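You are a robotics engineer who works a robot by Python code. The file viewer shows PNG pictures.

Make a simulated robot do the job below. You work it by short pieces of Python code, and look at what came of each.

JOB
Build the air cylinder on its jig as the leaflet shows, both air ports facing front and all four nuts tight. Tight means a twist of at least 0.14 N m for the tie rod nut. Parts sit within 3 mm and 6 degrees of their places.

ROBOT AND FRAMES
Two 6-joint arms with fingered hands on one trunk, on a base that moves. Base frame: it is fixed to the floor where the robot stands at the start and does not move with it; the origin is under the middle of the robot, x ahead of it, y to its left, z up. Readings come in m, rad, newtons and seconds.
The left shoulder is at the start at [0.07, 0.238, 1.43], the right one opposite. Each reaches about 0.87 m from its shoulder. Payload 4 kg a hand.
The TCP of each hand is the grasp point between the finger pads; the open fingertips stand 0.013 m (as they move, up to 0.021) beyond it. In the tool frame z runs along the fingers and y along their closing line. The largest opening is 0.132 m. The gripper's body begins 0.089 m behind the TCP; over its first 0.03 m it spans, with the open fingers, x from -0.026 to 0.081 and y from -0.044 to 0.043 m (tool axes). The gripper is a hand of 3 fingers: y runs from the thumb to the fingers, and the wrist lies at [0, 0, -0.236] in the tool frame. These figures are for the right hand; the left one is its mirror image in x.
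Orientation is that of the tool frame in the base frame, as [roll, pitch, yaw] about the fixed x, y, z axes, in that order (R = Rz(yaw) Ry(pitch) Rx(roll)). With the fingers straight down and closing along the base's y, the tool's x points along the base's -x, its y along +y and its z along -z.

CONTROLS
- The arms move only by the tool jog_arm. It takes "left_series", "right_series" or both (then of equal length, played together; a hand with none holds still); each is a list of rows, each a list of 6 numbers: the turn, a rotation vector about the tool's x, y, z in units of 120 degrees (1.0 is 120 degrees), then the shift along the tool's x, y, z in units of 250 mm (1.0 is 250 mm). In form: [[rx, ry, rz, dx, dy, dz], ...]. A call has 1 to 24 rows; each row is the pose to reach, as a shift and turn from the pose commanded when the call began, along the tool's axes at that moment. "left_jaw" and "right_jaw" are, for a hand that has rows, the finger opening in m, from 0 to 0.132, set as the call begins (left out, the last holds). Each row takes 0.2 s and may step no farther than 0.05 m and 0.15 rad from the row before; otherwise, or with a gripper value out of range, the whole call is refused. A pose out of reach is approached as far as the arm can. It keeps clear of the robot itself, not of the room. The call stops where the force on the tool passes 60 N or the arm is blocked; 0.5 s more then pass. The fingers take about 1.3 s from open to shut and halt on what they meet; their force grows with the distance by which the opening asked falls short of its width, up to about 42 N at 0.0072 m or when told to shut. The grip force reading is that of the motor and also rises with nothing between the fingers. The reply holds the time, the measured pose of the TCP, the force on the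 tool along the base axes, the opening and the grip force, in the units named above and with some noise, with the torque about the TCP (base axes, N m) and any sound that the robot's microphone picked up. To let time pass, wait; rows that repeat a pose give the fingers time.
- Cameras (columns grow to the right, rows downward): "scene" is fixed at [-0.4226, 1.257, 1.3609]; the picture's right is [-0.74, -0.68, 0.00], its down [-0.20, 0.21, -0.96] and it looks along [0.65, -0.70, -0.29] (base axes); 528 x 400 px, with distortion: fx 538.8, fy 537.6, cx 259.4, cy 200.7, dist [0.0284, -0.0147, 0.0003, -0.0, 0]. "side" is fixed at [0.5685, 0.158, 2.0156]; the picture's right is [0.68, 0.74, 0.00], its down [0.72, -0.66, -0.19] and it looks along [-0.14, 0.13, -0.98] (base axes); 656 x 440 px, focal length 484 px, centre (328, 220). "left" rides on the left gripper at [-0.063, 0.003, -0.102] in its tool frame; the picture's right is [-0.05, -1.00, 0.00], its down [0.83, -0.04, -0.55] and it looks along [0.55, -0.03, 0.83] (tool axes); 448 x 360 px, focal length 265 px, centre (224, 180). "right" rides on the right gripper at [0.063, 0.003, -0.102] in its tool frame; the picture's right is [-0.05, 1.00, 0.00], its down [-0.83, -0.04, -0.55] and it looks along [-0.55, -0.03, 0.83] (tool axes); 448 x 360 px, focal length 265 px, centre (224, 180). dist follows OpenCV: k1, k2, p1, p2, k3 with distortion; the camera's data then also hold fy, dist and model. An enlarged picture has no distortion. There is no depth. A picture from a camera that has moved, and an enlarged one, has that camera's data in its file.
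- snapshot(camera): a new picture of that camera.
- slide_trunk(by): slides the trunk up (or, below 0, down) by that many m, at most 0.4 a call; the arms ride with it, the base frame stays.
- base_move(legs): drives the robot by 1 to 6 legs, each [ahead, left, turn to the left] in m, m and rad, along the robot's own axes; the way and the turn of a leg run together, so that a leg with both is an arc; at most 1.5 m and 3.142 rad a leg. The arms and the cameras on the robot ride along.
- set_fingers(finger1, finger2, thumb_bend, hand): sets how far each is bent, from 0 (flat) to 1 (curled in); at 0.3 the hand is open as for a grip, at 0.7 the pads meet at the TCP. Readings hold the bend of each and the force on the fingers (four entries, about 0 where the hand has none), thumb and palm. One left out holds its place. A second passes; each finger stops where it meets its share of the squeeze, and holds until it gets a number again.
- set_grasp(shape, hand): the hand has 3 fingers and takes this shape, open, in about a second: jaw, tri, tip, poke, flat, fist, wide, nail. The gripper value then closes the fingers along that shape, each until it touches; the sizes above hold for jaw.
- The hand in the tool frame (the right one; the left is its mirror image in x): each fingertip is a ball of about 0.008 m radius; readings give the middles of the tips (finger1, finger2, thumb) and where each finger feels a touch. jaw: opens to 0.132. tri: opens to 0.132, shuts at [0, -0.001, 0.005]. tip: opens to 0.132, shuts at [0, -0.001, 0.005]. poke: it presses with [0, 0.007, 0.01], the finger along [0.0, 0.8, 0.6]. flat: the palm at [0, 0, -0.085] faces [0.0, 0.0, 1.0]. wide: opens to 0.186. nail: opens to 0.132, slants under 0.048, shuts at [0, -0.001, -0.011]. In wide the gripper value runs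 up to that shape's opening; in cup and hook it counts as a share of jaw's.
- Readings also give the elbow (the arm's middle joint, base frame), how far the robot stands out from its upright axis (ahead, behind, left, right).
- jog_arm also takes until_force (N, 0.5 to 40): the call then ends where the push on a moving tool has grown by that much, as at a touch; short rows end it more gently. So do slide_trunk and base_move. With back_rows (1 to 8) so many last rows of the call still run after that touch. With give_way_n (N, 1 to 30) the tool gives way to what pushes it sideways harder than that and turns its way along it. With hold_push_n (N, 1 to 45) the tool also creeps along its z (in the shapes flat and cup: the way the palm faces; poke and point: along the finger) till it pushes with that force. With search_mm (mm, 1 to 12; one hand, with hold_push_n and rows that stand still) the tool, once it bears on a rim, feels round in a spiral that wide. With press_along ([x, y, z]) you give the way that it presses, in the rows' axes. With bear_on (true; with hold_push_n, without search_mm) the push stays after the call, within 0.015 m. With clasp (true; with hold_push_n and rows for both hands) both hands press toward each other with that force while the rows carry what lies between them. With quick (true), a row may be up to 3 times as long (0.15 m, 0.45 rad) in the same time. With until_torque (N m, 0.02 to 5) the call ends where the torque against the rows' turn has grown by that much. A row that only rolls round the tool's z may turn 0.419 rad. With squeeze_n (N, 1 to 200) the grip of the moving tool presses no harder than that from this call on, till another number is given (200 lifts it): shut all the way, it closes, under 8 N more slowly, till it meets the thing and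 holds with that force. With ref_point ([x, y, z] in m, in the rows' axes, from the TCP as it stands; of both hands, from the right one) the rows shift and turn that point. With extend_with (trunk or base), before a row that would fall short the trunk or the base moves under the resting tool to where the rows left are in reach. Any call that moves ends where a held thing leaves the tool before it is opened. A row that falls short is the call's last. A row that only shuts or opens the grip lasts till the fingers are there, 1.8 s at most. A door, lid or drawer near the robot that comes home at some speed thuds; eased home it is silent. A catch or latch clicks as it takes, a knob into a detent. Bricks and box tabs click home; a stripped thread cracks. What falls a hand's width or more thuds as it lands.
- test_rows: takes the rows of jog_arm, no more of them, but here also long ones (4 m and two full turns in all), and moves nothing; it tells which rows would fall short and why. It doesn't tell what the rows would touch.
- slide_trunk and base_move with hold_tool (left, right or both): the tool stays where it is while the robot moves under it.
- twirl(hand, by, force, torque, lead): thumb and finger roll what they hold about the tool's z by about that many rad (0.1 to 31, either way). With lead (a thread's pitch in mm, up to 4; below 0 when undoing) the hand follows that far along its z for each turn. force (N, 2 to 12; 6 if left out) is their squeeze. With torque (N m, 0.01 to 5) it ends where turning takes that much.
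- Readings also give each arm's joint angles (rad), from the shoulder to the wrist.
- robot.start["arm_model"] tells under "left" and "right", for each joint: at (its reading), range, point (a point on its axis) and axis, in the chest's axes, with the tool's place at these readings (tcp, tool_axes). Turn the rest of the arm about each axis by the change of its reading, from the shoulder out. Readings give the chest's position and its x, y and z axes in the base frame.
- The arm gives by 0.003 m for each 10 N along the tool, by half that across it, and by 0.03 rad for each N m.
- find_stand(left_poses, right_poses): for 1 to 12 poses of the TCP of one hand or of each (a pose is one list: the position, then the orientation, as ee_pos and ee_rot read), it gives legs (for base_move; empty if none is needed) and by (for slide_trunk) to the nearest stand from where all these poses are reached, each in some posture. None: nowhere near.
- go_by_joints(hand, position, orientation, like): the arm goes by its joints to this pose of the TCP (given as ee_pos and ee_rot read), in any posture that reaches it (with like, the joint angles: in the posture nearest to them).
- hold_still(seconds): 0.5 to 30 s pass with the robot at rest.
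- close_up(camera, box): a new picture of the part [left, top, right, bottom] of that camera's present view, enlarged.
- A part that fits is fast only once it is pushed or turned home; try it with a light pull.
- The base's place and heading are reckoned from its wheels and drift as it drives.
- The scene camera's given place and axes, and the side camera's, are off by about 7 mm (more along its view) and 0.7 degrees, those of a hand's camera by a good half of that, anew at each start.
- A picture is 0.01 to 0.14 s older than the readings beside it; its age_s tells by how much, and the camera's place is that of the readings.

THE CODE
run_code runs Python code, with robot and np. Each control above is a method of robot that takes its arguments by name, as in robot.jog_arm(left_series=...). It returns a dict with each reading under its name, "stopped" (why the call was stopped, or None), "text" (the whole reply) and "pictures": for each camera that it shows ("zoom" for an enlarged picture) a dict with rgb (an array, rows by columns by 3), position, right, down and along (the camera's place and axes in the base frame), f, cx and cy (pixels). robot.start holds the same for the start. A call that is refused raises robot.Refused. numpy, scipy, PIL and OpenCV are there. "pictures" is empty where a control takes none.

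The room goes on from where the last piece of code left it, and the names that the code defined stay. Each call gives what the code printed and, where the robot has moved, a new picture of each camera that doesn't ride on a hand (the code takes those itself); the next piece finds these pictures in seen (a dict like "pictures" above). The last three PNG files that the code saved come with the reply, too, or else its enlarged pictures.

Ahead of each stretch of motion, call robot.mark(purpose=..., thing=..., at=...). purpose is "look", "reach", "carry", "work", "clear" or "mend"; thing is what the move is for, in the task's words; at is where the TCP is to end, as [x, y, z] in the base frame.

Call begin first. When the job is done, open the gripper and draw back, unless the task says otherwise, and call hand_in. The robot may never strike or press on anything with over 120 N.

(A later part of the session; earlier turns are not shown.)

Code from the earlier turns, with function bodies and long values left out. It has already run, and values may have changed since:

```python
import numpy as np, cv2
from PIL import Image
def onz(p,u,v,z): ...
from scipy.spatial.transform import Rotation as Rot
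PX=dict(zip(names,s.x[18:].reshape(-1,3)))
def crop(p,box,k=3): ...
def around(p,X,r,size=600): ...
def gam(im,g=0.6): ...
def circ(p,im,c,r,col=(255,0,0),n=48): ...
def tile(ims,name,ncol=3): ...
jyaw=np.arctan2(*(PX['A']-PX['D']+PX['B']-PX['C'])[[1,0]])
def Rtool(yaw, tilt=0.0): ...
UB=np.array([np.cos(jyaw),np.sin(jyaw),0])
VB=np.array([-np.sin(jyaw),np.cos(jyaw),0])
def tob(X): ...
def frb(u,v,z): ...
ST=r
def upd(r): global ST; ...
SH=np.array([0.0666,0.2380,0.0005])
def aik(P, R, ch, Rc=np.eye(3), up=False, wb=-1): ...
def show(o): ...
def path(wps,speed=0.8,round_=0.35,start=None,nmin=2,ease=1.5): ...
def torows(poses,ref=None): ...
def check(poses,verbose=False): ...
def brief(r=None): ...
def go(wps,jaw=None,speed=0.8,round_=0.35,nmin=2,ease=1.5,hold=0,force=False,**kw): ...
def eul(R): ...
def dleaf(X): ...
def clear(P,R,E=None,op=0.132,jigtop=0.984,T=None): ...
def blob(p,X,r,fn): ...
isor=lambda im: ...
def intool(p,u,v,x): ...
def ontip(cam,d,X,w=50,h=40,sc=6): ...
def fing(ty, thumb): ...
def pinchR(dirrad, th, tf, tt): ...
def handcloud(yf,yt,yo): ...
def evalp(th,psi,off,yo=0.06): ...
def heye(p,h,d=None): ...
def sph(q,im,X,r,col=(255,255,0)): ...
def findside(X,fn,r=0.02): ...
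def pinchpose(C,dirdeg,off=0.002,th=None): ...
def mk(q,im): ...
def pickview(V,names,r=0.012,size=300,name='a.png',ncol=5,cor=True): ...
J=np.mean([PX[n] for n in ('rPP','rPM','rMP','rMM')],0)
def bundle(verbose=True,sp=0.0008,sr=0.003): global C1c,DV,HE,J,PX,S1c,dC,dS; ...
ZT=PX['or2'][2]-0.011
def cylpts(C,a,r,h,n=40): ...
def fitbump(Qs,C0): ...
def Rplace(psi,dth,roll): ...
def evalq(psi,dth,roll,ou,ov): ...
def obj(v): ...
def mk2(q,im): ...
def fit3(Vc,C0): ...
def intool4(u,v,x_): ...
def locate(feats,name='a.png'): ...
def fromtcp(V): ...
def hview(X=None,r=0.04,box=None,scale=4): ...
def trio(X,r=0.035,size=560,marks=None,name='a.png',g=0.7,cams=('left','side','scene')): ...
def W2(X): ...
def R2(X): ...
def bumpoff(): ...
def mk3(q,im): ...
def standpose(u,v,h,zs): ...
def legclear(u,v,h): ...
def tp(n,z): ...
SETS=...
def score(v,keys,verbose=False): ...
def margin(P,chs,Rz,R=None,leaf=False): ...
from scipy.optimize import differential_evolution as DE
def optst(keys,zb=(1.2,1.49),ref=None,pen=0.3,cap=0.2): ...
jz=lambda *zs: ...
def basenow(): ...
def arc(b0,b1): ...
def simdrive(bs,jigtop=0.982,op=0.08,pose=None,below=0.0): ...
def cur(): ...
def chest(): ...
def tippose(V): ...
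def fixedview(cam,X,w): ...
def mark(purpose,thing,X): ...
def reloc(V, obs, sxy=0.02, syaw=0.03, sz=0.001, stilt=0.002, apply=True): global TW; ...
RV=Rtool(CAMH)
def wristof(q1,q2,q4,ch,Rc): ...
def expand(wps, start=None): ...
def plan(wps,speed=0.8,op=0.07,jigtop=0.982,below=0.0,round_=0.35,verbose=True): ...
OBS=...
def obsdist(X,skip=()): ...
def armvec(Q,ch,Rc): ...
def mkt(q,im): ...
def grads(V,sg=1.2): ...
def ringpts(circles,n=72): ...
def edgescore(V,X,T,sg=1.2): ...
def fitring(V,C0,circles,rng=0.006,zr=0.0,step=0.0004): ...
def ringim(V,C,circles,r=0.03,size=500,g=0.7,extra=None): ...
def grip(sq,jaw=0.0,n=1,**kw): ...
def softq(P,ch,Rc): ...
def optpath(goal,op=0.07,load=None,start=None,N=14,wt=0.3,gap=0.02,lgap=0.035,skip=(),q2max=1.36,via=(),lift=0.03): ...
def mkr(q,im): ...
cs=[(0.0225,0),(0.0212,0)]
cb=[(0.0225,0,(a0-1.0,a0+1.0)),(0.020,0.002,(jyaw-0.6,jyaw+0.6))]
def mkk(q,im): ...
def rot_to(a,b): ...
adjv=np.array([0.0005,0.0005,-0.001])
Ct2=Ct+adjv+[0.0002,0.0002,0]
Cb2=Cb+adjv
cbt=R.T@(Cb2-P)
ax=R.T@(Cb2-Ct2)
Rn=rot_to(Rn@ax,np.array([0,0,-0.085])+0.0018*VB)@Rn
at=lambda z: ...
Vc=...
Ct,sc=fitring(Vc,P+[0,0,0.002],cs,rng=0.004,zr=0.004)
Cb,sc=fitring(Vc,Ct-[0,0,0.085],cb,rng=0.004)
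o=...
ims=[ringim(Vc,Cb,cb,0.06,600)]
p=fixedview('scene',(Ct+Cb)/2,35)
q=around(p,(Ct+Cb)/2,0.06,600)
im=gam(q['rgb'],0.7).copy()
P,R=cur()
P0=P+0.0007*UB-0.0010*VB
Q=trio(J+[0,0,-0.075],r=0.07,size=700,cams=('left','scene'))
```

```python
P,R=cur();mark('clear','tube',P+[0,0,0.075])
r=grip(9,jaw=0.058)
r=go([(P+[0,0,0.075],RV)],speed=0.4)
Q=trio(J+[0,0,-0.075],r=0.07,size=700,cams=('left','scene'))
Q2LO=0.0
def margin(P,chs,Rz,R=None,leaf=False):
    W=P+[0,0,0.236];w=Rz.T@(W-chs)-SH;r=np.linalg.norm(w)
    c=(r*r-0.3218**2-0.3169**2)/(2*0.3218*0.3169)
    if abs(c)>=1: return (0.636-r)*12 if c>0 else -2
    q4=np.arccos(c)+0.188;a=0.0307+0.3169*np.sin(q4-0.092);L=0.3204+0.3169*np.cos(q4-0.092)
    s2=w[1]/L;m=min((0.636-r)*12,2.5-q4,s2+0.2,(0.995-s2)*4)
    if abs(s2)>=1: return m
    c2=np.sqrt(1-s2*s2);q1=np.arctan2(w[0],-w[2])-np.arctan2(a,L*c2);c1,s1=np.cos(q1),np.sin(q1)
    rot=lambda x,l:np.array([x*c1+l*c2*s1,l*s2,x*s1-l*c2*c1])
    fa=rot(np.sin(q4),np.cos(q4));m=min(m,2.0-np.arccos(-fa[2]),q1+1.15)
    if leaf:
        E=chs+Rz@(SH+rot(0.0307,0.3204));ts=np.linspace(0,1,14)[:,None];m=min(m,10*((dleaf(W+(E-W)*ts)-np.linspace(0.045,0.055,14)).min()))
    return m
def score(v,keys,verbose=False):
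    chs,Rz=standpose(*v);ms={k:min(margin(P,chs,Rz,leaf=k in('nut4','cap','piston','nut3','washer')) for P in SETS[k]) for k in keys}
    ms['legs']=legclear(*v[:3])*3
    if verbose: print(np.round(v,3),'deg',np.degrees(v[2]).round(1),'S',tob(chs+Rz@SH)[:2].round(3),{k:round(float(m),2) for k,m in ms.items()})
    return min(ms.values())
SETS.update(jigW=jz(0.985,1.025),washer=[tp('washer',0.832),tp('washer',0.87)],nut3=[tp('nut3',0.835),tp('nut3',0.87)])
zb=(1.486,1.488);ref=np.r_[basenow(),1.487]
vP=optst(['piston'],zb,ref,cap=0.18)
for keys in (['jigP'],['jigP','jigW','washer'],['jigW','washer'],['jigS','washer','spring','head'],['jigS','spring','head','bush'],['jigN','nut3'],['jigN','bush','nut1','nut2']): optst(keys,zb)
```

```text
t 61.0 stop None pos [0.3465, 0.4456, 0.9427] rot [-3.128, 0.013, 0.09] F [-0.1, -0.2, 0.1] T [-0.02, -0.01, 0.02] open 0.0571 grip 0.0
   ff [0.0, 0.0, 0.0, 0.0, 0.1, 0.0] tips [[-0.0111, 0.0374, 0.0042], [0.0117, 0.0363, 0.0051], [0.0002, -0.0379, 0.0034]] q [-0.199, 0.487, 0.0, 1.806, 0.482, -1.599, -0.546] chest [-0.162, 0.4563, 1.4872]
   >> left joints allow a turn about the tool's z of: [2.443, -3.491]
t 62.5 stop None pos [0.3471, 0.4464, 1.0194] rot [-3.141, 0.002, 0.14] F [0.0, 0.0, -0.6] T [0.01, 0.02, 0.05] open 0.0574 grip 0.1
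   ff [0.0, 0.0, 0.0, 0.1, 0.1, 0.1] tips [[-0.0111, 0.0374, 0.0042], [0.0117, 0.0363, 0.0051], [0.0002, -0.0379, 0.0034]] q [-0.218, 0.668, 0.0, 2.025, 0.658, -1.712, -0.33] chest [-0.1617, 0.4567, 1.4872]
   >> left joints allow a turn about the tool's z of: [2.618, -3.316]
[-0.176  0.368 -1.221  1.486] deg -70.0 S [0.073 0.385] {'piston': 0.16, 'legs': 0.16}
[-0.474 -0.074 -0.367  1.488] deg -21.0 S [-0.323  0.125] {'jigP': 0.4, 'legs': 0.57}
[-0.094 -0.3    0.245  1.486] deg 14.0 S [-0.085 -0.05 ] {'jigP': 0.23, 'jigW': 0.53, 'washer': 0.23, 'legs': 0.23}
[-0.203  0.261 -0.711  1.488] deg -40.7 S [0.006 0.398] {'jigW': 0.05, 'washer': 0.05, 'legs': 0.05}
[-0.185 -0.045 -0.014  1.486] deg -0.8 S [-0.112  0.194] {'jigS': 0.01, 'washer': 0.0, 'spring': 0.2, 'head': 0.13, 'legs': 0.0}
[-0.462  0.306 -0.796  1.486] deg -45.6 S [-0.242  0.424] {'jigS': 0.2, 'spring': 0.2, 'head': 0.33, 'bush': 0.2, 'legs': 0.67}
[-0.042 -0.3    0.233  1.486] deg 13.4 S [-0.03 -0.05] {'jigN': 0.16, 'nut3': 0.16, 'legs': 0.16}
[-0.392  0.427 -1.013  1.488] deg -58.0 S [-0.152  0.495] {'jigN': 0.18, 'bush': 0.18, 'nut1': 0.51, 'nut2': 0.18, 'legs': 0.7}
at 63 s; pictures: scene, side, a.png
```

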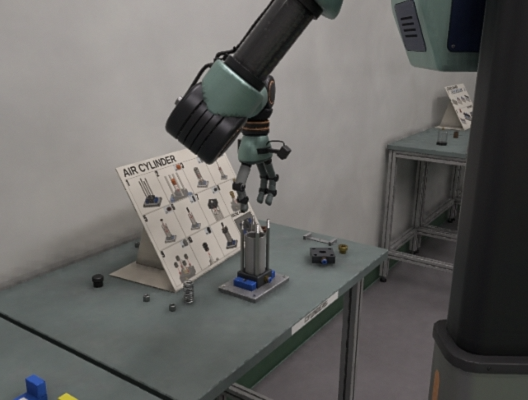

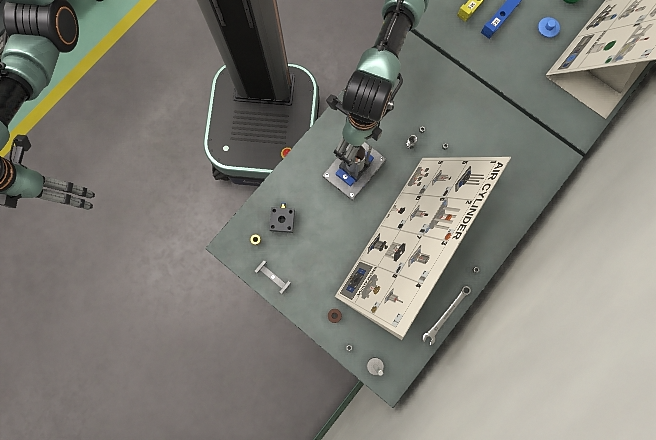

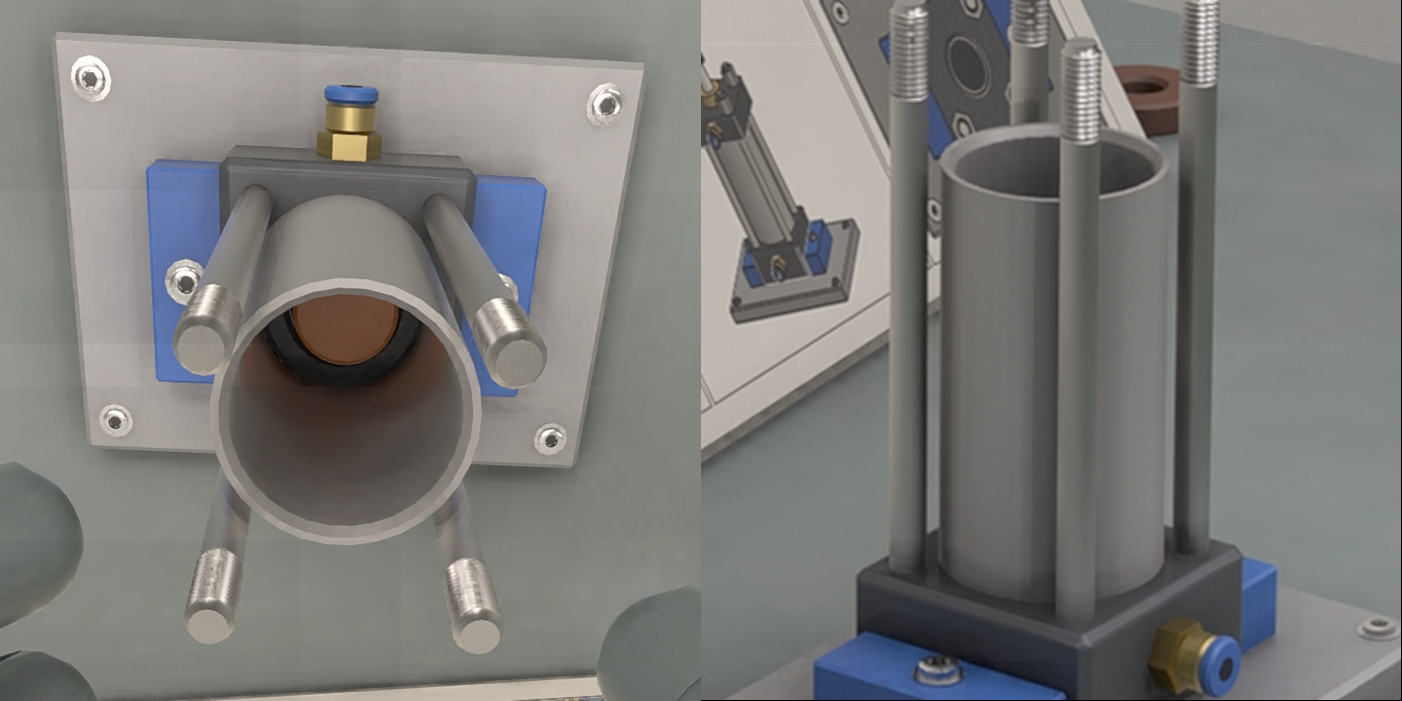

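```python
tile([Q[0]['rgb']],'a.png');Q0=Q[0]
Vc=reloc(Q0,[('C',90,78),('D',604,104),('A',550,439),('B',115,421),('rMM',200,350),('rMP',519,364),('rPM',209,626),('rPP',479,636)],sxy=0.003,syaw=0.004,sz=0.002,stilt=0.003)
Ct,sc=fitring(Vc,J+[0,0,-0.034],cs,rng=0.003,zr=0.003);print('tube top',(Ct-J).round(4),sc);TUBETOP=Ct.copy();PX['tubetop']=Ct.copy()
LEGS=np.array([[u,v] for u in (0.015,0.065) for v in (0.05,0.13,0.66,0.74,0.83,0.92)]+[[u,0.05] for u in np.arange(0.1,0.6,0.05)])
def legclear(u,v,h):
    c,s_=np.cos(h),np.sin(h);d=LEGS-[u,v];x_=d@[c,s_];y_=d@[-s_,c]
    dl=np.hypot(np.maximum(abs(x_)-0.235,0),np.maximum(abs(y_)-0.225,0)).min()
    col=min(np.hypot(max(-(u+cx*c-cy*s_),0),max(-(v+cx*s_+cy*c),0)) for cx in (-0.19,-0.04) for cy in (-0.125,0.125))
    return min(dl,col)
def optst(keys,zb=(1.486,1.488),ref=None,pen=0.3,cap=0.2,vb=(-0.5,0.9)):
    f=lambda v:-min(score(v,keys),cap if ref is not None else 9)+(pen*(np.hypot(*(v[:2]-ref[:2]))+0.25*abs(v[2]-ref[2])+abs(v[3]-ref[3])) if ref is not None else 0)
    o=DE(f,[(-0.5,0.25),vb,(-2.0,0.9),zb],popsize=14,maxiter=70,seed=1,tol=1e-3,polish=False);score(o.x,keys,True)
    u,v,h=o.x[:3];print('     right hand u',round(u+0.544*np.cos(h)+0.237*np.sin(h),3));return o.x
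SETS.update(piston=[tp('ptop',0.945),tp('ptop',0.98)])
vR=optst(['piston','jigP','jigW','washer'],vb=(-0.5,0))
optst(['piston','jigP','jigW','washer'],zb=(1.35,1.488),vb=(-0.5,0))
optst(['piston','jigP'],vb=(-0.5,0));optst(['jigN','nut3','bush','head'],vb=(-0.5,0));
```

```text
reloc [-0.001, 0.001, 0.0002, 0.0028, -0.0019, -0.0034] sd [0.0002, 0.0001, 0.0004, 0.0013, 0.0013, 0.0018] res [[-0.6, 1.0], [3.1, 0.2], [-1.1, 0.4], [-0.8, -0.4], [1.5, -0.3], [-1.6, -0.8], [-0.6, 0.5], [0.2, -0.1]]
tube top [-0.0005 -0.0005 -0.033 ] 0.7819482895741428
[ 0.007 -0.39   0.32   1.486] deg 18.4 S [-0.003 -0.14 ] {'piston': 0.23, 'jigP': 0.23, 'jigW': 0.23, 'washer': 0.38, 'legs': 0.46}
     right hand u 0.598
[-0.026 -0.408  0.295  1.414] deg 16.9 S [-0.03  -0.158] {'piston': 0.27, 'jigP': 0.27, 'jigW': 0.27, 'washer': 0.4, 'legs': 0.53}
     right hand u 0.563
[ 0.011 -0.397  0.32   1.486] deg 18.3 S [ 0.001 -0.147] {'piston': 0.25, 'jigP': 0.25, 'legs': 0.48}
     right hand u 0.601
[ 0.    -0.368  0.261  1.488] deg 14.9 S [ 0.006 -0.118] {'jigN': 0.28, 'nut3': 0.28, 'bush': 0.43, 'head': 0.55, 'legs': 0.42}
     right hand u 0.587
at 63 s; pictures: a.png
```

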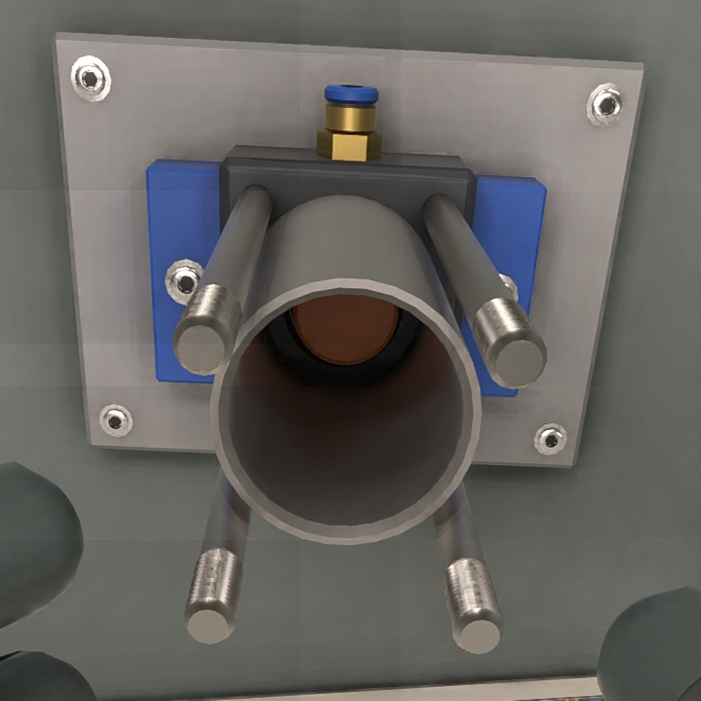

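```python
vR=np.array([0.0,-0.385,np.radians(17.3),1.487]);score(vR,['piston','jigP','jigW','washer'],True)
n=7;tt_=(1-np.cos(np.pi*np.arange(1,n+1)/n))/2
rows=[[0,0,0,0.11*t/0.25,0,0.14*t/0.25] for t in tt_]
print(robot.test_rows(right_series=rows)['text'])
legs=simdrive([[-0.33,-0.12,-0.25],vR],op=0.06)
legs=simdrive([[-0.36,-0.05,-0.35],[-0.24,-0.33,0.05],vR],op=0.06)
legs=simdrive([[-0.33,-0.22,-0.15],vR],op=0.06)
```

```text
[ 0.    -0.385  0.302  1.487] deg 17.3 S [-0.005 -0.135] {'piston': 0.22, 'jigP': 0.17, 'jigW': 0.27, 'washer': 0.38, 'legs': 0.45}
every row is in reach
right fingertips at the last pose, as now bent (base frame): [[0.001, 0.037, 0.946], [0.017, 0.02, 0.946], [-0.1, -0.073, 0.947]]
legs [[0.365, -0.489, 0.719], [0.327, -0.277, 0.552]] min: benchleg,leaflet,jig,wall,load-leaflet [0.053 0.132 0.022 0.318 0.177]
 hand uv [[0.16, 0.39], [0.12, 0.31], [0.11, 0.23], [0.11, 0.15], [0.14, 0.12], [0.18, 0.09], [0.23, 0.07]] right hand [[-0.24, -0.11], [-0.14, -0.26], [-0.02, -0.39], [0.14, -0.48], [0.26, -0.5], [0.41, -0.49], [0.56, -0.46]]
legs [[0.319, -0.43, 0.619], [0.162, -0.261, 0.4], [0.227, -0.096, 0.252]] min: benchleg,leaflet,jig,wall,load-leaflet [0.074 0.132 0.022 0.318 0.177]
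 hand uv [[0.16, 0.39], [0.12, 0.32], [0.11, 0.25], [0.1, 0.17], [0.1, 0.14], [0.1, 0.1], [0.1, 0.06], [0.13, 0.06], [0.17, 0.06], [0.22, 0.07]] right hand [[-0.24, -0.11], [-0.16, -0.24], [-0.06, -0.36], [0.07, -0.46], [0.13, -0.49], [0.21, -0.52], [0.3, -0.54], [0.37, -0.53], [0.46, -0.5], [0.55, -0.47]]
legs [[0.397, -0.597, 0.819], [0.319, -0.191, 0.452]] min: benchleg,leaflet,jig,wall,load-leaflet [0.099 0.132 0.022 0.318 0.177]
 hand uv [[0.16, 0.39], [0.1, 0.3], [0.08, 0.19], [0.08, 0.09], [0.12, 0.08], [0.17, 0.07], [0.23, 0.07]] right hand [[-0.24, -0.11], [-0.14, -0.29], [-0.0, -0.43], [0.17, -0.54], [0.29, -0.53], [0.43, -0.51], [0.56, -0.46]]
at 63 s; pictures: scene, side
```

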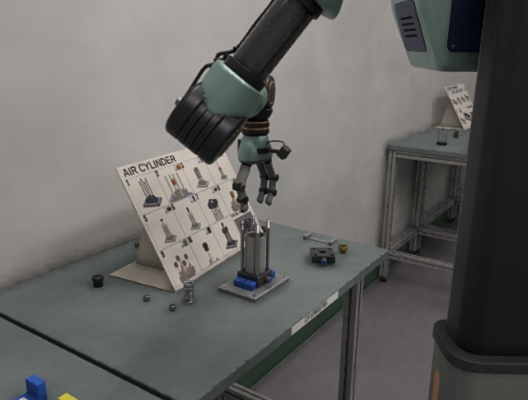

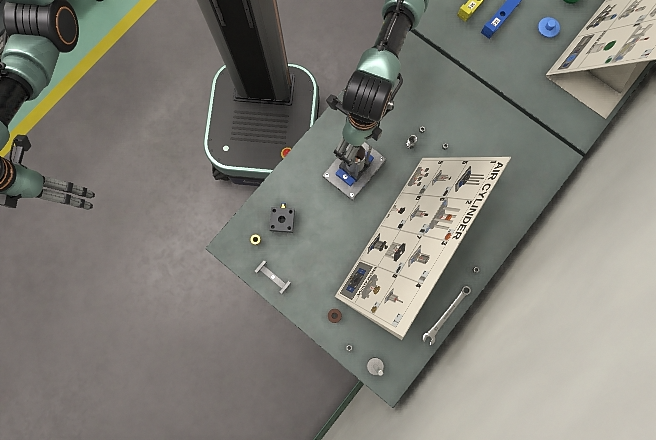

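```python
mark('reach','piston',tp('ptop',0.95))
r=upd(robot.jog_arm(right_series=rows));print(r['stopped'],r['right_ee_pos'],r['right_joint angles'],r['stands out'])
r=upd(robot.base_move(legs=legs));brief();print(r['robot x, y, heading'],basenow())
V10=hview(box=(0,0,448,360),scale=3);Image.fromarray(gam(V10['rgb'],0.8)).save('a.png')
```

```text
None [-0.0438, -0.021, 0.9481] [0.051, -0.003, 0.0, 1.669, -0.003, -1.717, -1.573] [0.471, 0.27, 0.511, 0.322]
t 70.9 stop None pos [0.4858, 0.1121, 1.0214] rot [-3.14, 0.003, 1.369] F [0.3, -0.1, 0.1] T [-0.02, 0.01, 0.0] open 0.0574 grip 0.2
   ff [0.1, 0.0, 0.0, 0.0, 0.0, 0.0] tips [[-0.0111, 0.0374, 0.0042], [0.0117, 0.0363, 0.0051], [0.0002, -0.0379, 0.0034]] q [-0.215, 0.668, 0.0, 2.023, 0.66, -1.714, -0.33] chest [0.3083, -0.3639, 1.4884]
[0.3053, -0.3667, 0.403] [-0.00327507 -0.40520324  0.25808063]
at 71 s; pictures: scene, side, a.png
```

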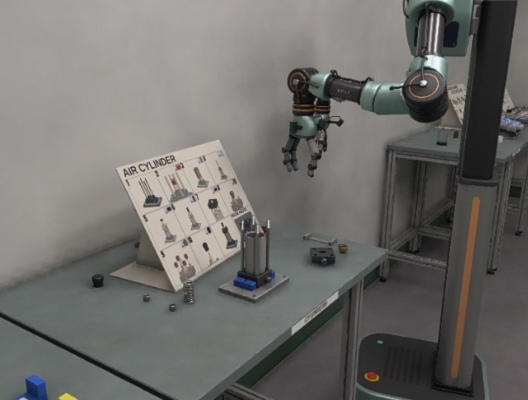

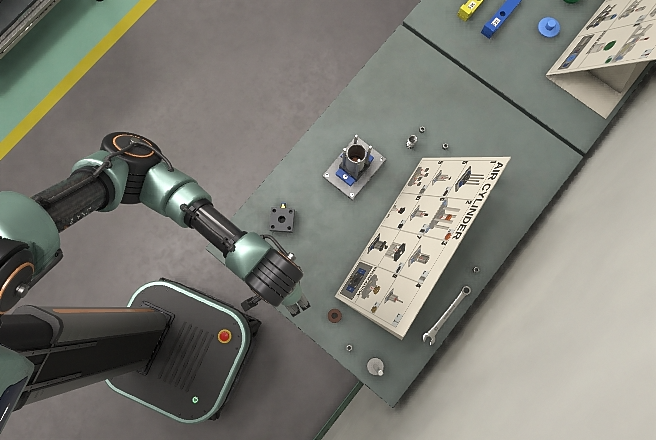

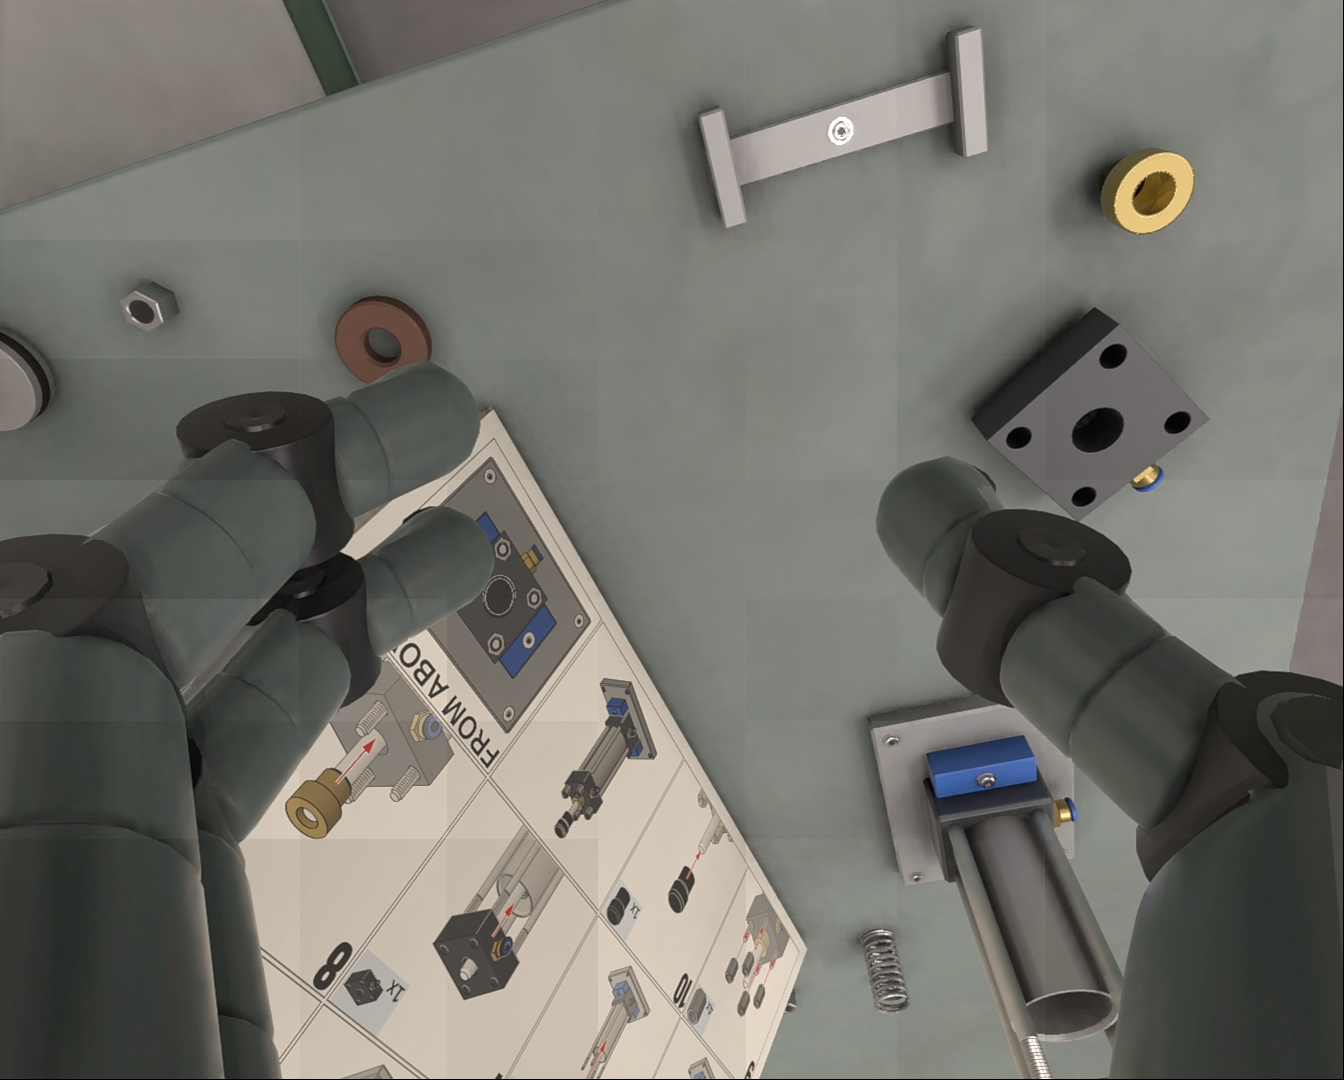

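```python
V10c=reloc(V10,[('H',841,131),('bush',1153,193),('h4',1113,356),('h2',1177,423),('h1',1084,496),('h3',1018,437),('nut3',141,312),('BR',493,409),('BL',806,947),('B',891,741),('A',916,877),('F',986,781)],sz=0.003,stilt=0.003)
b=basenow();print(b,np.degrees(b[2]));score(np.r_[b,1.488],['piston','jigP','jigW','washer','head','bush','nut3'],True)
PT=PX['ptop'];print(tob(PT))
for camh in (-90,-120,-150,180,-60):
    Rg=Rtool(jyaw+np.radians(camh));P_=np.r_[PT[:2],PT[2]-0.006];o=aik(P_,Rg,*chest());print(camh,show(o),clear(P_,Rg,o[1],op=0.035).round(3))
for camh in (-90,180,0):
    for z in (1.0,1.115): print(camh,z,show(aik(np.r_[J[:2],z],Rtool(jyaw+np.radians(camh)),*chest())))
```

```text
reloc [-0.0137, 0.0181, -0.002, 0.0001, -0.0005, 0.0193] sd [0.0007, 0.0004, 0.0004, 0.0016, 0.0024, 0.0012] res [[-0.0, 0.7], [0.2, 1.5], [-0.1, -0.7], [0.3, -1.3], [-0.5, -0.0], [0.5, 0.1], [-0.1, -0.5], [-0.6, 0.0], [0.1, -0.0], [-0.1, -0.0], [0.7, 0.4], [-0.2, -0.3]]
[-0.00564824 -0.39004868  0.27734587] 15.890748031054752
[-0.006 -0.39   0.277  1.488] deg 15.9 S [-0.004 -0.14 ] {'piston': 0.21, 'jigP': 0.14, 'jigW': 0.21, 'washer': 0.41, 'head': 0.64, 'bush': 0.49, 'nut3': 0.13, 'legs': 0.48}
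[0.4995188  0.04562784 0.95574309]
-90 (array([ 0.7 ,  0.07,  0.  ,  0.72,  0.05, -1.42, -0.33]), array([0.47, 0.  , 1.26]), array([0.74, 0.14, 1.19])) [0.044 0.42  0.055 0.113]
-120 (array([ 0.7 ,  0.07,  0.  ,  0.72,  0.05, -1.42, -0.86]), array([0.47, 0.  , 1.26]), array([0.74, 0.14, 1.19])) [0.047 0.409 0.055 0.113]
-150 (array([ 0.7 ,  0.07,  0.  ,  0.72,  0.05, -1.42, -1.38]), array([0.47, 0.  , 1.26]), array([0.74, 0.14, 1.19])) [0.044 0.409 0.055 0.113]
180 (array([ 0.7 ,  0.07,  0.  ,  0.72,  0.05, -1.42, -1.9 ]), array([0.47, 0.  , 1.26]), array([0.74, 0.14, 1.19])) [0.045 0.401 0.055 0.113]
-60 (array([ 0.7 ,  0.07,  0.  ,  0.72,  0.05, -1.42,  0.19]), array([0.47, 0.  , 1.26]), array([0.74, 0.14, 1.19])) [0.041 0.418 0.055 0.113]
-90 1.0 (array([ 0.24,  0.98,  0.  ,  0.77,  0.97, -1.35, -0.94]), array([0.23, 0.16, 1.32]), array([0.35, 0.44, 1.24]))
-90 1.115 (array([ 0.01,  1.28,  0.  ,  1.09,  1.31, -1.44, -0.74]), array([0.17, 0.18, 1.4 ]), array([0.35, 0.44, 1.35]))
180 1.0 (array([ 0.24,  0.98,  0.  ,  0.77,  0.97, -1.35, -2.51]), array([0.23, 0.16, 1.32]), array([0.35, 0.44, 1.24]))
180 1.115 (array([ 0.01,  1.28,  0.  ,  1.09,  1.31, -1.44, -2.31]), array([0.17, 0.18, 1.4 ]), array([0.35, 0.44, 1.35]))
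0 1.0 (array([ 0.24,  0.98,  0.  ,  0.77,  0.97, -1.35,  0.63]), array([0.23, 0.16, 1.32]), array([0.35, 0.44, 1.24]))
0 1.115 (array([ 0.01,  1.28,  0.  ,  1.09,  1.31, -1.44,  0.83]), array([0.17, 0.18, 1.4 ]), array([0.35, 0.44, 1.35]))
at 71 s; pictures: none, as the robot has not moved
```

```python
RV=Rtool(jyaw-np.pi/2);Rg=Rtool(jyaw+np.radians(-100))
G=(np.r_[PT[:2],PT[2]+0.026],Rg)
w=optpath(G,op=0.04,wt=1.0,lgap=0.045,N=10);ps=path(w,0.7);print(len(ps),check(ps));print(robot.test_rows(left_series=torows(ps))['text'])
mark('reach','piston',np.r_[PT[:2],PT[2]-0.009])
r=go(w,jaw=0.026,speed=0.7,hold=2);print(cur()[0]-G[0])
V11=hview(box=(60,0,400,260),scale=3);im=gam(V11['rgb'],0.8).copy();circ(V11,im,PT,0.006,(0,255,0),20);circ(V11,im,np.r_[PT[:2],ZT+0.014],0.0195,(0,255,0));Image.fromarray(im).save('a.png')
```

```text
opt: leaf 0.045 obs [0.184 0.18  0.165 0.141 0.116 0.093 0.07  0.05  0.035 0.027 0.019 0.011] q2max 0.67 q6max 1.86 tiltmax 1.0
  uvz [[0.233, 0.062, 1.021], [0.284, 0.058, 1.02], [0.337, 0.053, 1.018], [0.388, 0.048, 1.013], [0.437, 0.044, 1.005], [0.481, 0.044, 0.991]]
10 True
every row is in reach
left fingertips at the last pose, as now bent (base frame): [[0.789, 0.114, 0.976], [0.79, 0.138, 0.976], [0.715, 0.13, 0.977]]
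t 73.5 stop None pos [0.7515, 0.1272, 0.9824] rot [-3.14, -0.001, 1.521] F [0.0, -0.3, 0.3] T [0.0, 0.04, -0.02] open 0.0253 grip 0.1
   ff [0.0, 0.1, 0.0, 0.1, 0.1, 0.1] tips [[-0.012, 0.0207, 0.0054], [0.0117, 0.0206, 0.0057], [-0.0002, -0.0228, 0.0043]] q [0.656, 0.073, 0.0, 0.902, 0.058, -1.56, -0.499] chest [0.3075, -0.3641, 1.4876]
   >> left joints allow a turn about the tool's z of: [2.443, -3.491]
[-0.00035904 -0.00165654  0.00065691]
at 74 s; pictures: scene, side, a.png
```

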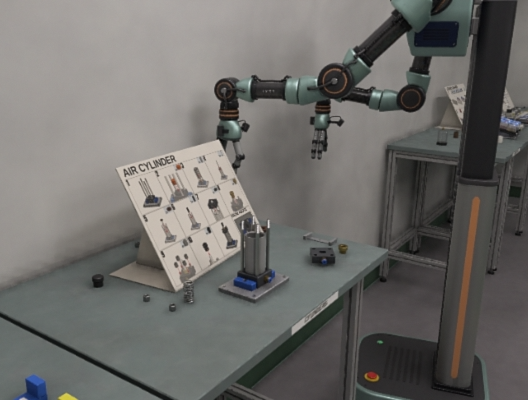

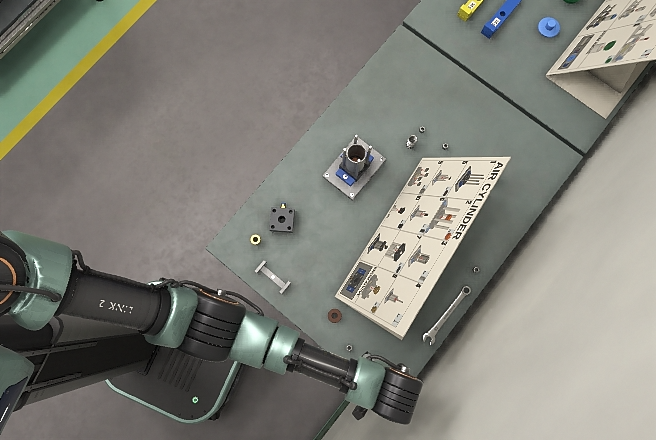

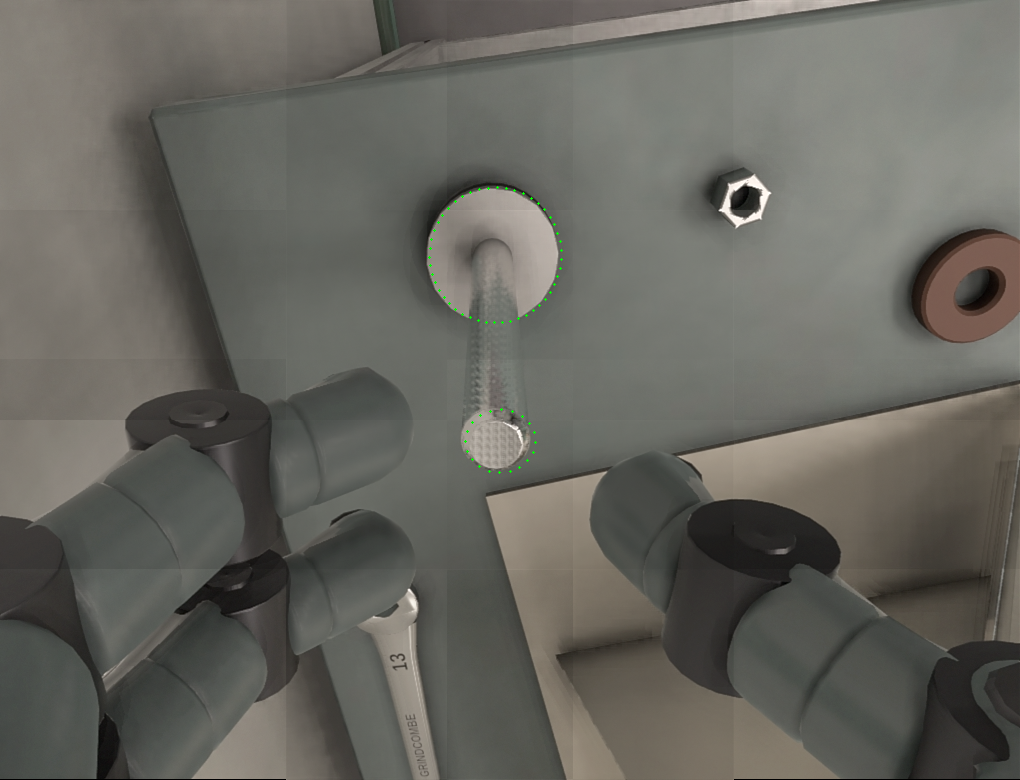

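```python
Ptop=onz(V11,495,444,PT[2]+0.0015);Pb,sc=fitring(V11,np.r_[PT[:2],ZT+0.0155],[(0.0195,0)],rng=0.003);print(Ptop,Pb,sc)
Pg=Ptop+[0,0,-0.009]-0.0028*Rg[:,1]
r=go([(Pg+[0,0,0.02],Rg),(Pg,Rg)],speed=0.2,hold=1);print(cur()[0]-Pg)
r=grip(10)
V12=hview(box=(60,0,400,260),scale=3);Image.fromarray(gam(V12['rgb'],0.8)).save('a.png')
```

```text
[0.74007142 0.14385667 0.95724309] [0.74027745 0.14363579 0.83766557] 0.8747055148224571
t 75.0 stop None pos [0.751, 0.1302, 0.9466] rot [-3.14, 0.001, 1.521] F [0.6, 0.3, -0.1] T [0.03, 0.04, 0.0] open 0.0253 grip 0.2
   ff [0.0, 0.0, 0.0, 0.0, 0.0, 0.0] tips [[-0.012, 0.0207, 0.0054], [0.0117, 0.0206, 0.0057], [-0.0002, -0.0228, 0.0043]] q [0.689, 0.073, 0.0, 0.737, 0.058, -1.428, -0.51] chest [0.3076, -0.3633, 1.487]
   >> left joints allow a turn about the tool's z of: [2.443, -3.491]
[ 0.00102696  0.00152794 -0.00164309]
t 76.5 stop None pos [0.751, 0.1304, 0.9465] rot [-3.14, 0.001, 1.521] F [0.5, 0.2, -0.5] T [0.03, -0.02, 0.01] open 0.0 grip 6.9
   ff [3.7, 1.3, 0.0, 0.1, 4.0, 0.0] tips [[-0.0116, 0.0098, 0.0052], [0.0115, 0.0065, 0.0048], [0.0, -0.0083, 0.0047]] q [0.689, 0.075, 0.0, 0.737, 0.058, -1.426, -0.51] chest [0.3076, -0.3633, 1.487]
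   >> left joints allow a turn about the tool's z of: [2.443, -3.491]
at 76 s; pictures: scene, side, a.png
```

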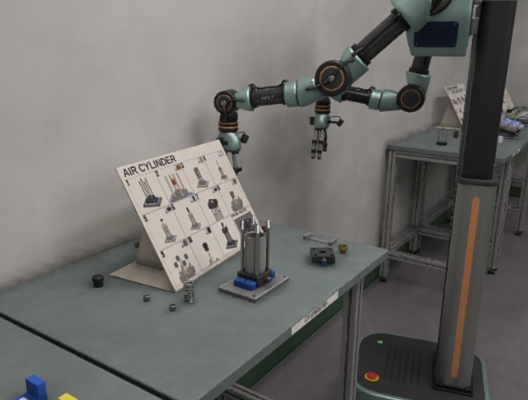

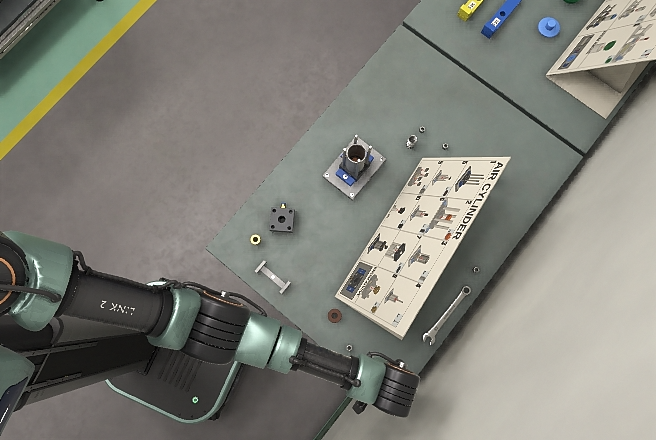

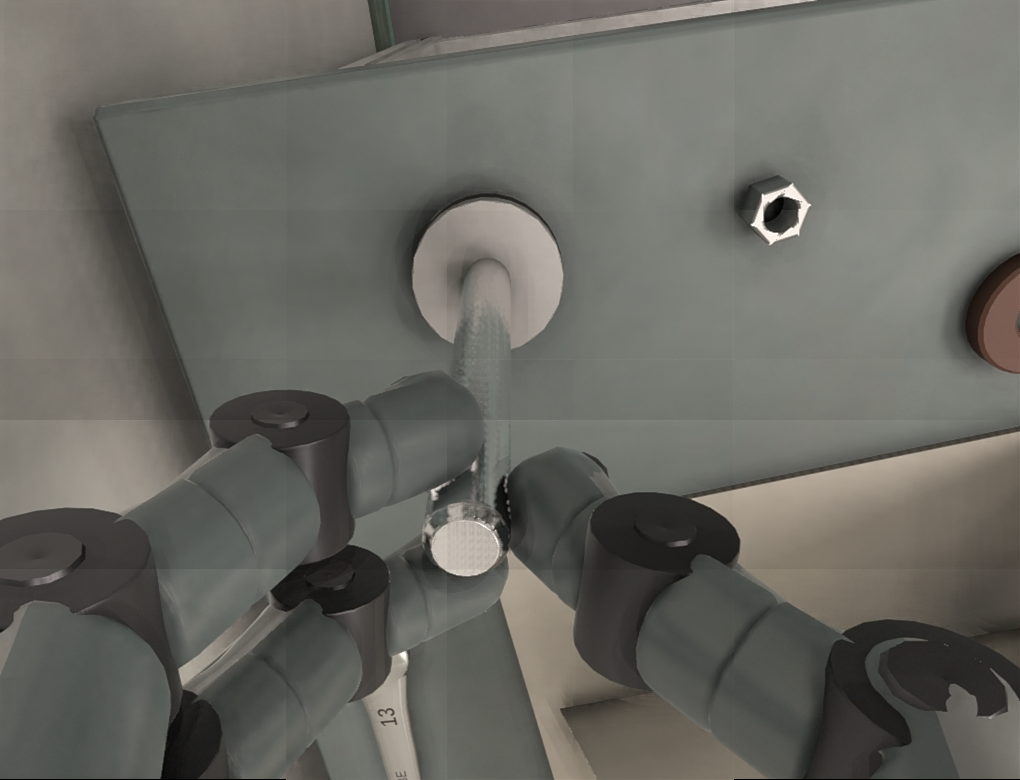

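```python
P,R=cur();mark('carry','piston',np.r_[J[:2],0.998])
c0=R.T@(onz(V12,467,547,Ptop[2])-P);print(c0)
r=go([(P+[0,0,0.018],Rg)],speed=0.12,hold=4)
V13=hview(box=(160,40,290,220),scale=4);V12b=crop(V12,[300,120,690,660],4/3);tile([gam(V12b['rgb'],0.8),gam(V13['rgb'],0.8)],'a.png')
```

```text
[-0.00172751  0.00523773 -0.01074972]
t 78.4 stop None pos [0.7522, 0.1296, 0.9627] rot [-3.14, 0.001, 1.521] F [-0.6, -0.7, -1.8] T [0.01, 0.04, -0.02] open 0.0 grip 9.9
   ff [6.3, 6.1, 0.0, 0.1, 5.5, 0.1] tips [[-0.0123, 0.0062, 0.0049], [0.0119, 0.0043, 0.0037], [-0.0009, -0.0026, 0.0032]] q [0.672, 0.075, 0.0, 0.819, 0.059, -1.491, -0.506] chest [0.3078, -0.3632, 1.487]
   >> left joints allow a turn about the tool's z of: [2.443, -3.491]
at 78 s; pictures: scene, side, a.png
```

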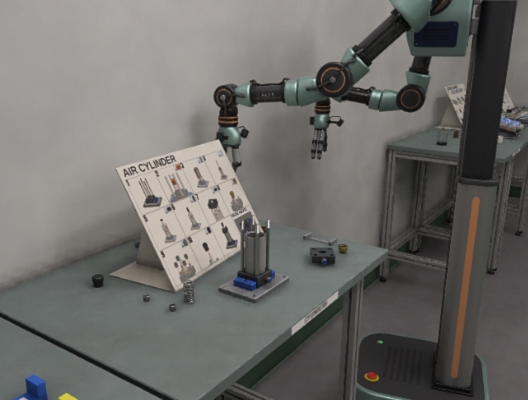

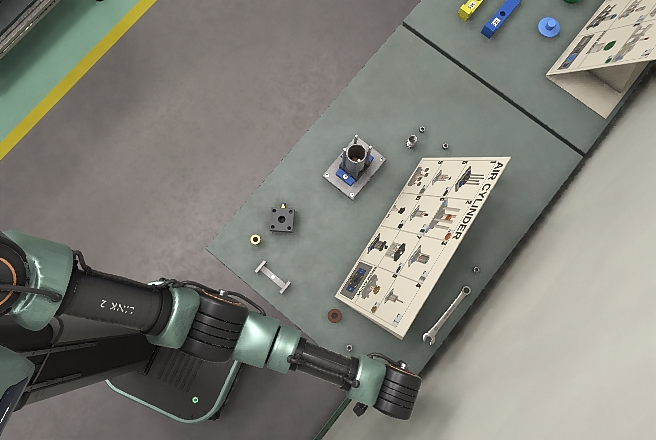

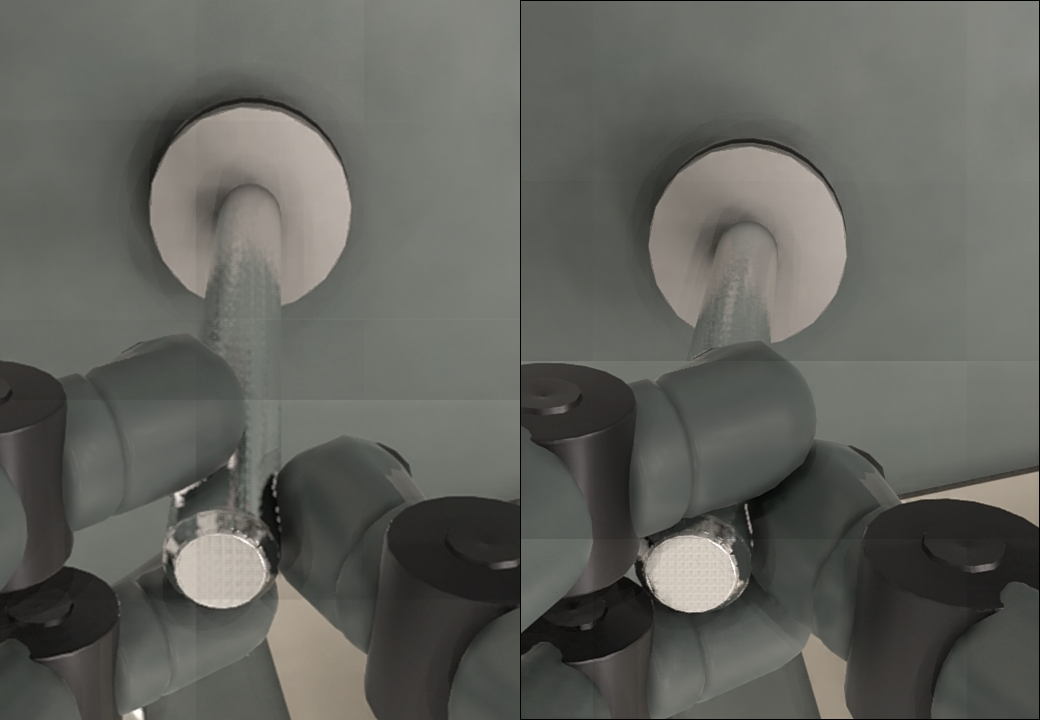

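```python
P,R=cur()
Pt,sc=fitring(V13,P+R@np.array([-0.0015,0.011,-0.0107]),[(0.0047,0)],rng=0.003,zr=0.003);print(R.T@(Pt-P),sc)
Pt0,sc=fitring(V12,V12['position']*0+tippose(V12)[0]+R@c0,[(0.0047,0)],rng=0.002,zr=0.003);print('before',R.T@(Pt0-tippose(V12)[0]),sc)
Pb,sc=fitring(V13,P+R@np.array([0.002,0.004,0.109]),[(0.0195,0)],rng=0.006,zr=0.004);print(R.T@(Pb-P),sc,np.linalg.norm(Pb-Pt))
tile([ringim(V13,Pt,[(0.0047,0)],0.015),ringim(V13,Pb,[(0.0195,0)],0.03)],'a.png')
ax=(Pb-Pt)/np.linalg.norm(Pb-Pt);print(ax,np.degrees(np.arccos(-ax[2])))
```

```text
[ 0.00168105  0.010533   -0.00704689] 0.967456601552427
before [ 0.00082023  0.00548573 -0.00744382] 0.9521025611328757
[0.00563745 0.00693246 0.11083063] 0.8715768051506306 0.11799884025725259
[-0.03094903  0.03363122 -0.998955  ] 2.6195874019604566
at 78 s; pictures: a.png
```

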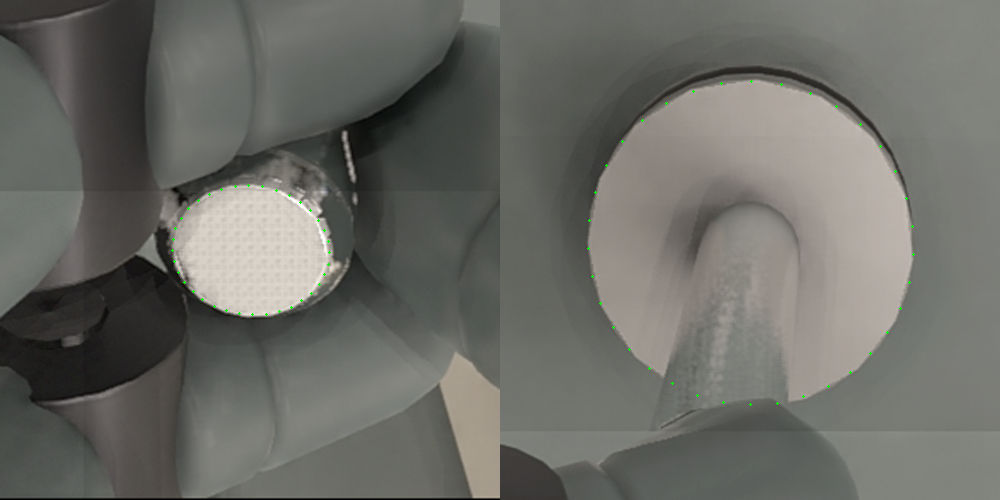

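```python
OBS.pop('piston');pt=np.array([-0.001,0.0103,-0.0103]);pb=R.T@(Pb-P);axp=(pb-pt)/np.linalg.norm(pb-pt);pbot=pb+0.014*axp
Rn=rot_to(RV@axp,np.array([0,0,-1.]))@RV
load=np.array([[*(pt+axp*s_),0.007] for s_ in (0.03,0.06,0.09)]+[[*(pb+0.007*axp+0.012*np.array([np.cos(t),np.sin(t),0])),0.009] for t in np.arange(6)*np.pi/3])
G=(np.r_[J[:2],0.996]-Rn@pbot,Rn);print(G[0],show(aik(*G,*chest())))
w=optpath(G,op=0.02,load=load,wt=1.5,lgap=0.045,gap=0.025,via=[frb(0.36,0.03,0.99),frb(0.23,0.12,1.07),frb(0.17,0.30,1.125)]);ps=path(w,0.55);print(len(ps),check(ps))
print(robot.test_rows(left_series=torows(ps[:24]))['text'])
```

```text
[0.33769086 0.43989868 1.12073796] (array([-0.02,  1.32,  0.  ,  1.05,  1.43, -1.44, -0.8 ]), array([0.17, 0.19, 1.41]), array([0.33, 0.45, 1.36]))
opt: leaf 0.045 obs [0.014 0.028 0.032 0.047 0.065 0.08  0.096 0.112 0.131 0.145 0.157 0.135 0.093 0.051 0.019 0.011] q2max 1.32 q6max 1.9 tiltmax 4.0
  uvz [[0.5, 0.046, 0.963], [0.444, 0.033, 0.993], [0.381, 0.04, 1.023], [0.327, 0.069, 1.054], [0.29, 0.124, 1.082], [0.261, 0.197, 1.106], [0.226, 0.277, 1.124], [0.176, 0.357, 1.127]]
24 True
every row is in reach
left fingertips at the last pose, as now bent (base frame): [[0.36, 0.419, 1.117], [0.355, 0.442, 1.117], [0.35, 0.429, 1.117]]
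at 78 s; pictures: scene, side
```

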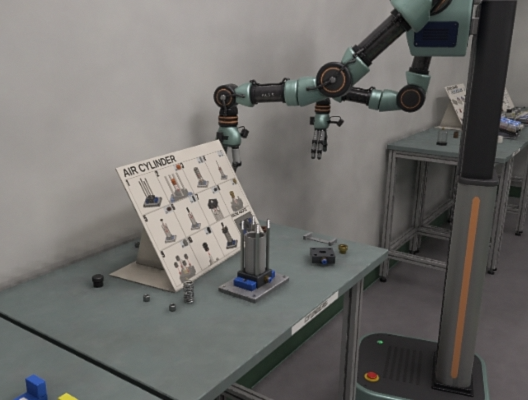

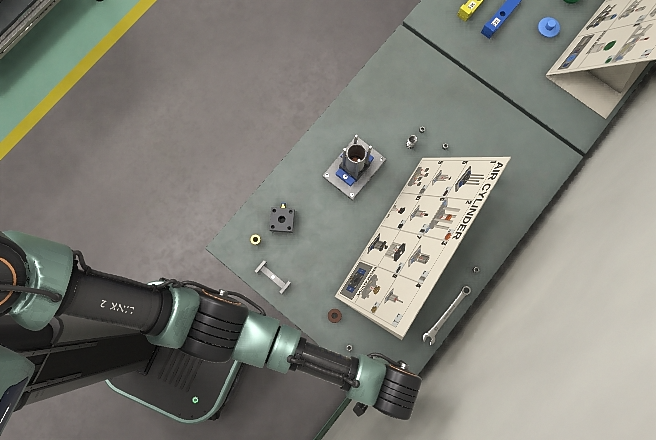

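```python
r=go(w,speed=0.6,hold=2);P,R=cur();print(P-G[0])
V14=hview(box=(130,0,320,220),scale=5);Image.fromarray(gam(V14['rgb'],0.8)).save('b.png')
def mkp(q,im):
    mkr(q,im);P,R=cur();circ(q,im,P+R@pb,0.0195,(0,255,0));circ(q,im,P+R@pt,0.0045,(0,255,0),12)
Q=trio(J+[0,0,0.065],r=0.095,size=900,marks=mkp,cams=('side','scene'))
```

```text
t 84.4 stop None pos [0.3572, 0.4312, 1.1219] rot [3.112, 0.054, 1.698] F [-0.1, -0.2, -0.8] T [0.02, 0.03, -0.02] open 0.0 grip 10.0
   ff [6.5, 7.0, 0.1, 0.0, 5.6, 0.0] tips [[-0.0122, 0.0053, 0.0043], [0.0119, 0.0043, 0.0037], [0.0005, -0.0025, 0.0019]] q [-0.033, 1.33, 0.0, 1.061, 1.436, -1.442, -0.785] chest [0.3059, -0.3635, 1.4877]
   >> left joints allow a turn about the tool's z of: [2.094, -3.665]
[0.00237553 0.00069031 0.00116204]
at 84 s; pictures: scene, side, b.png, a.png
```

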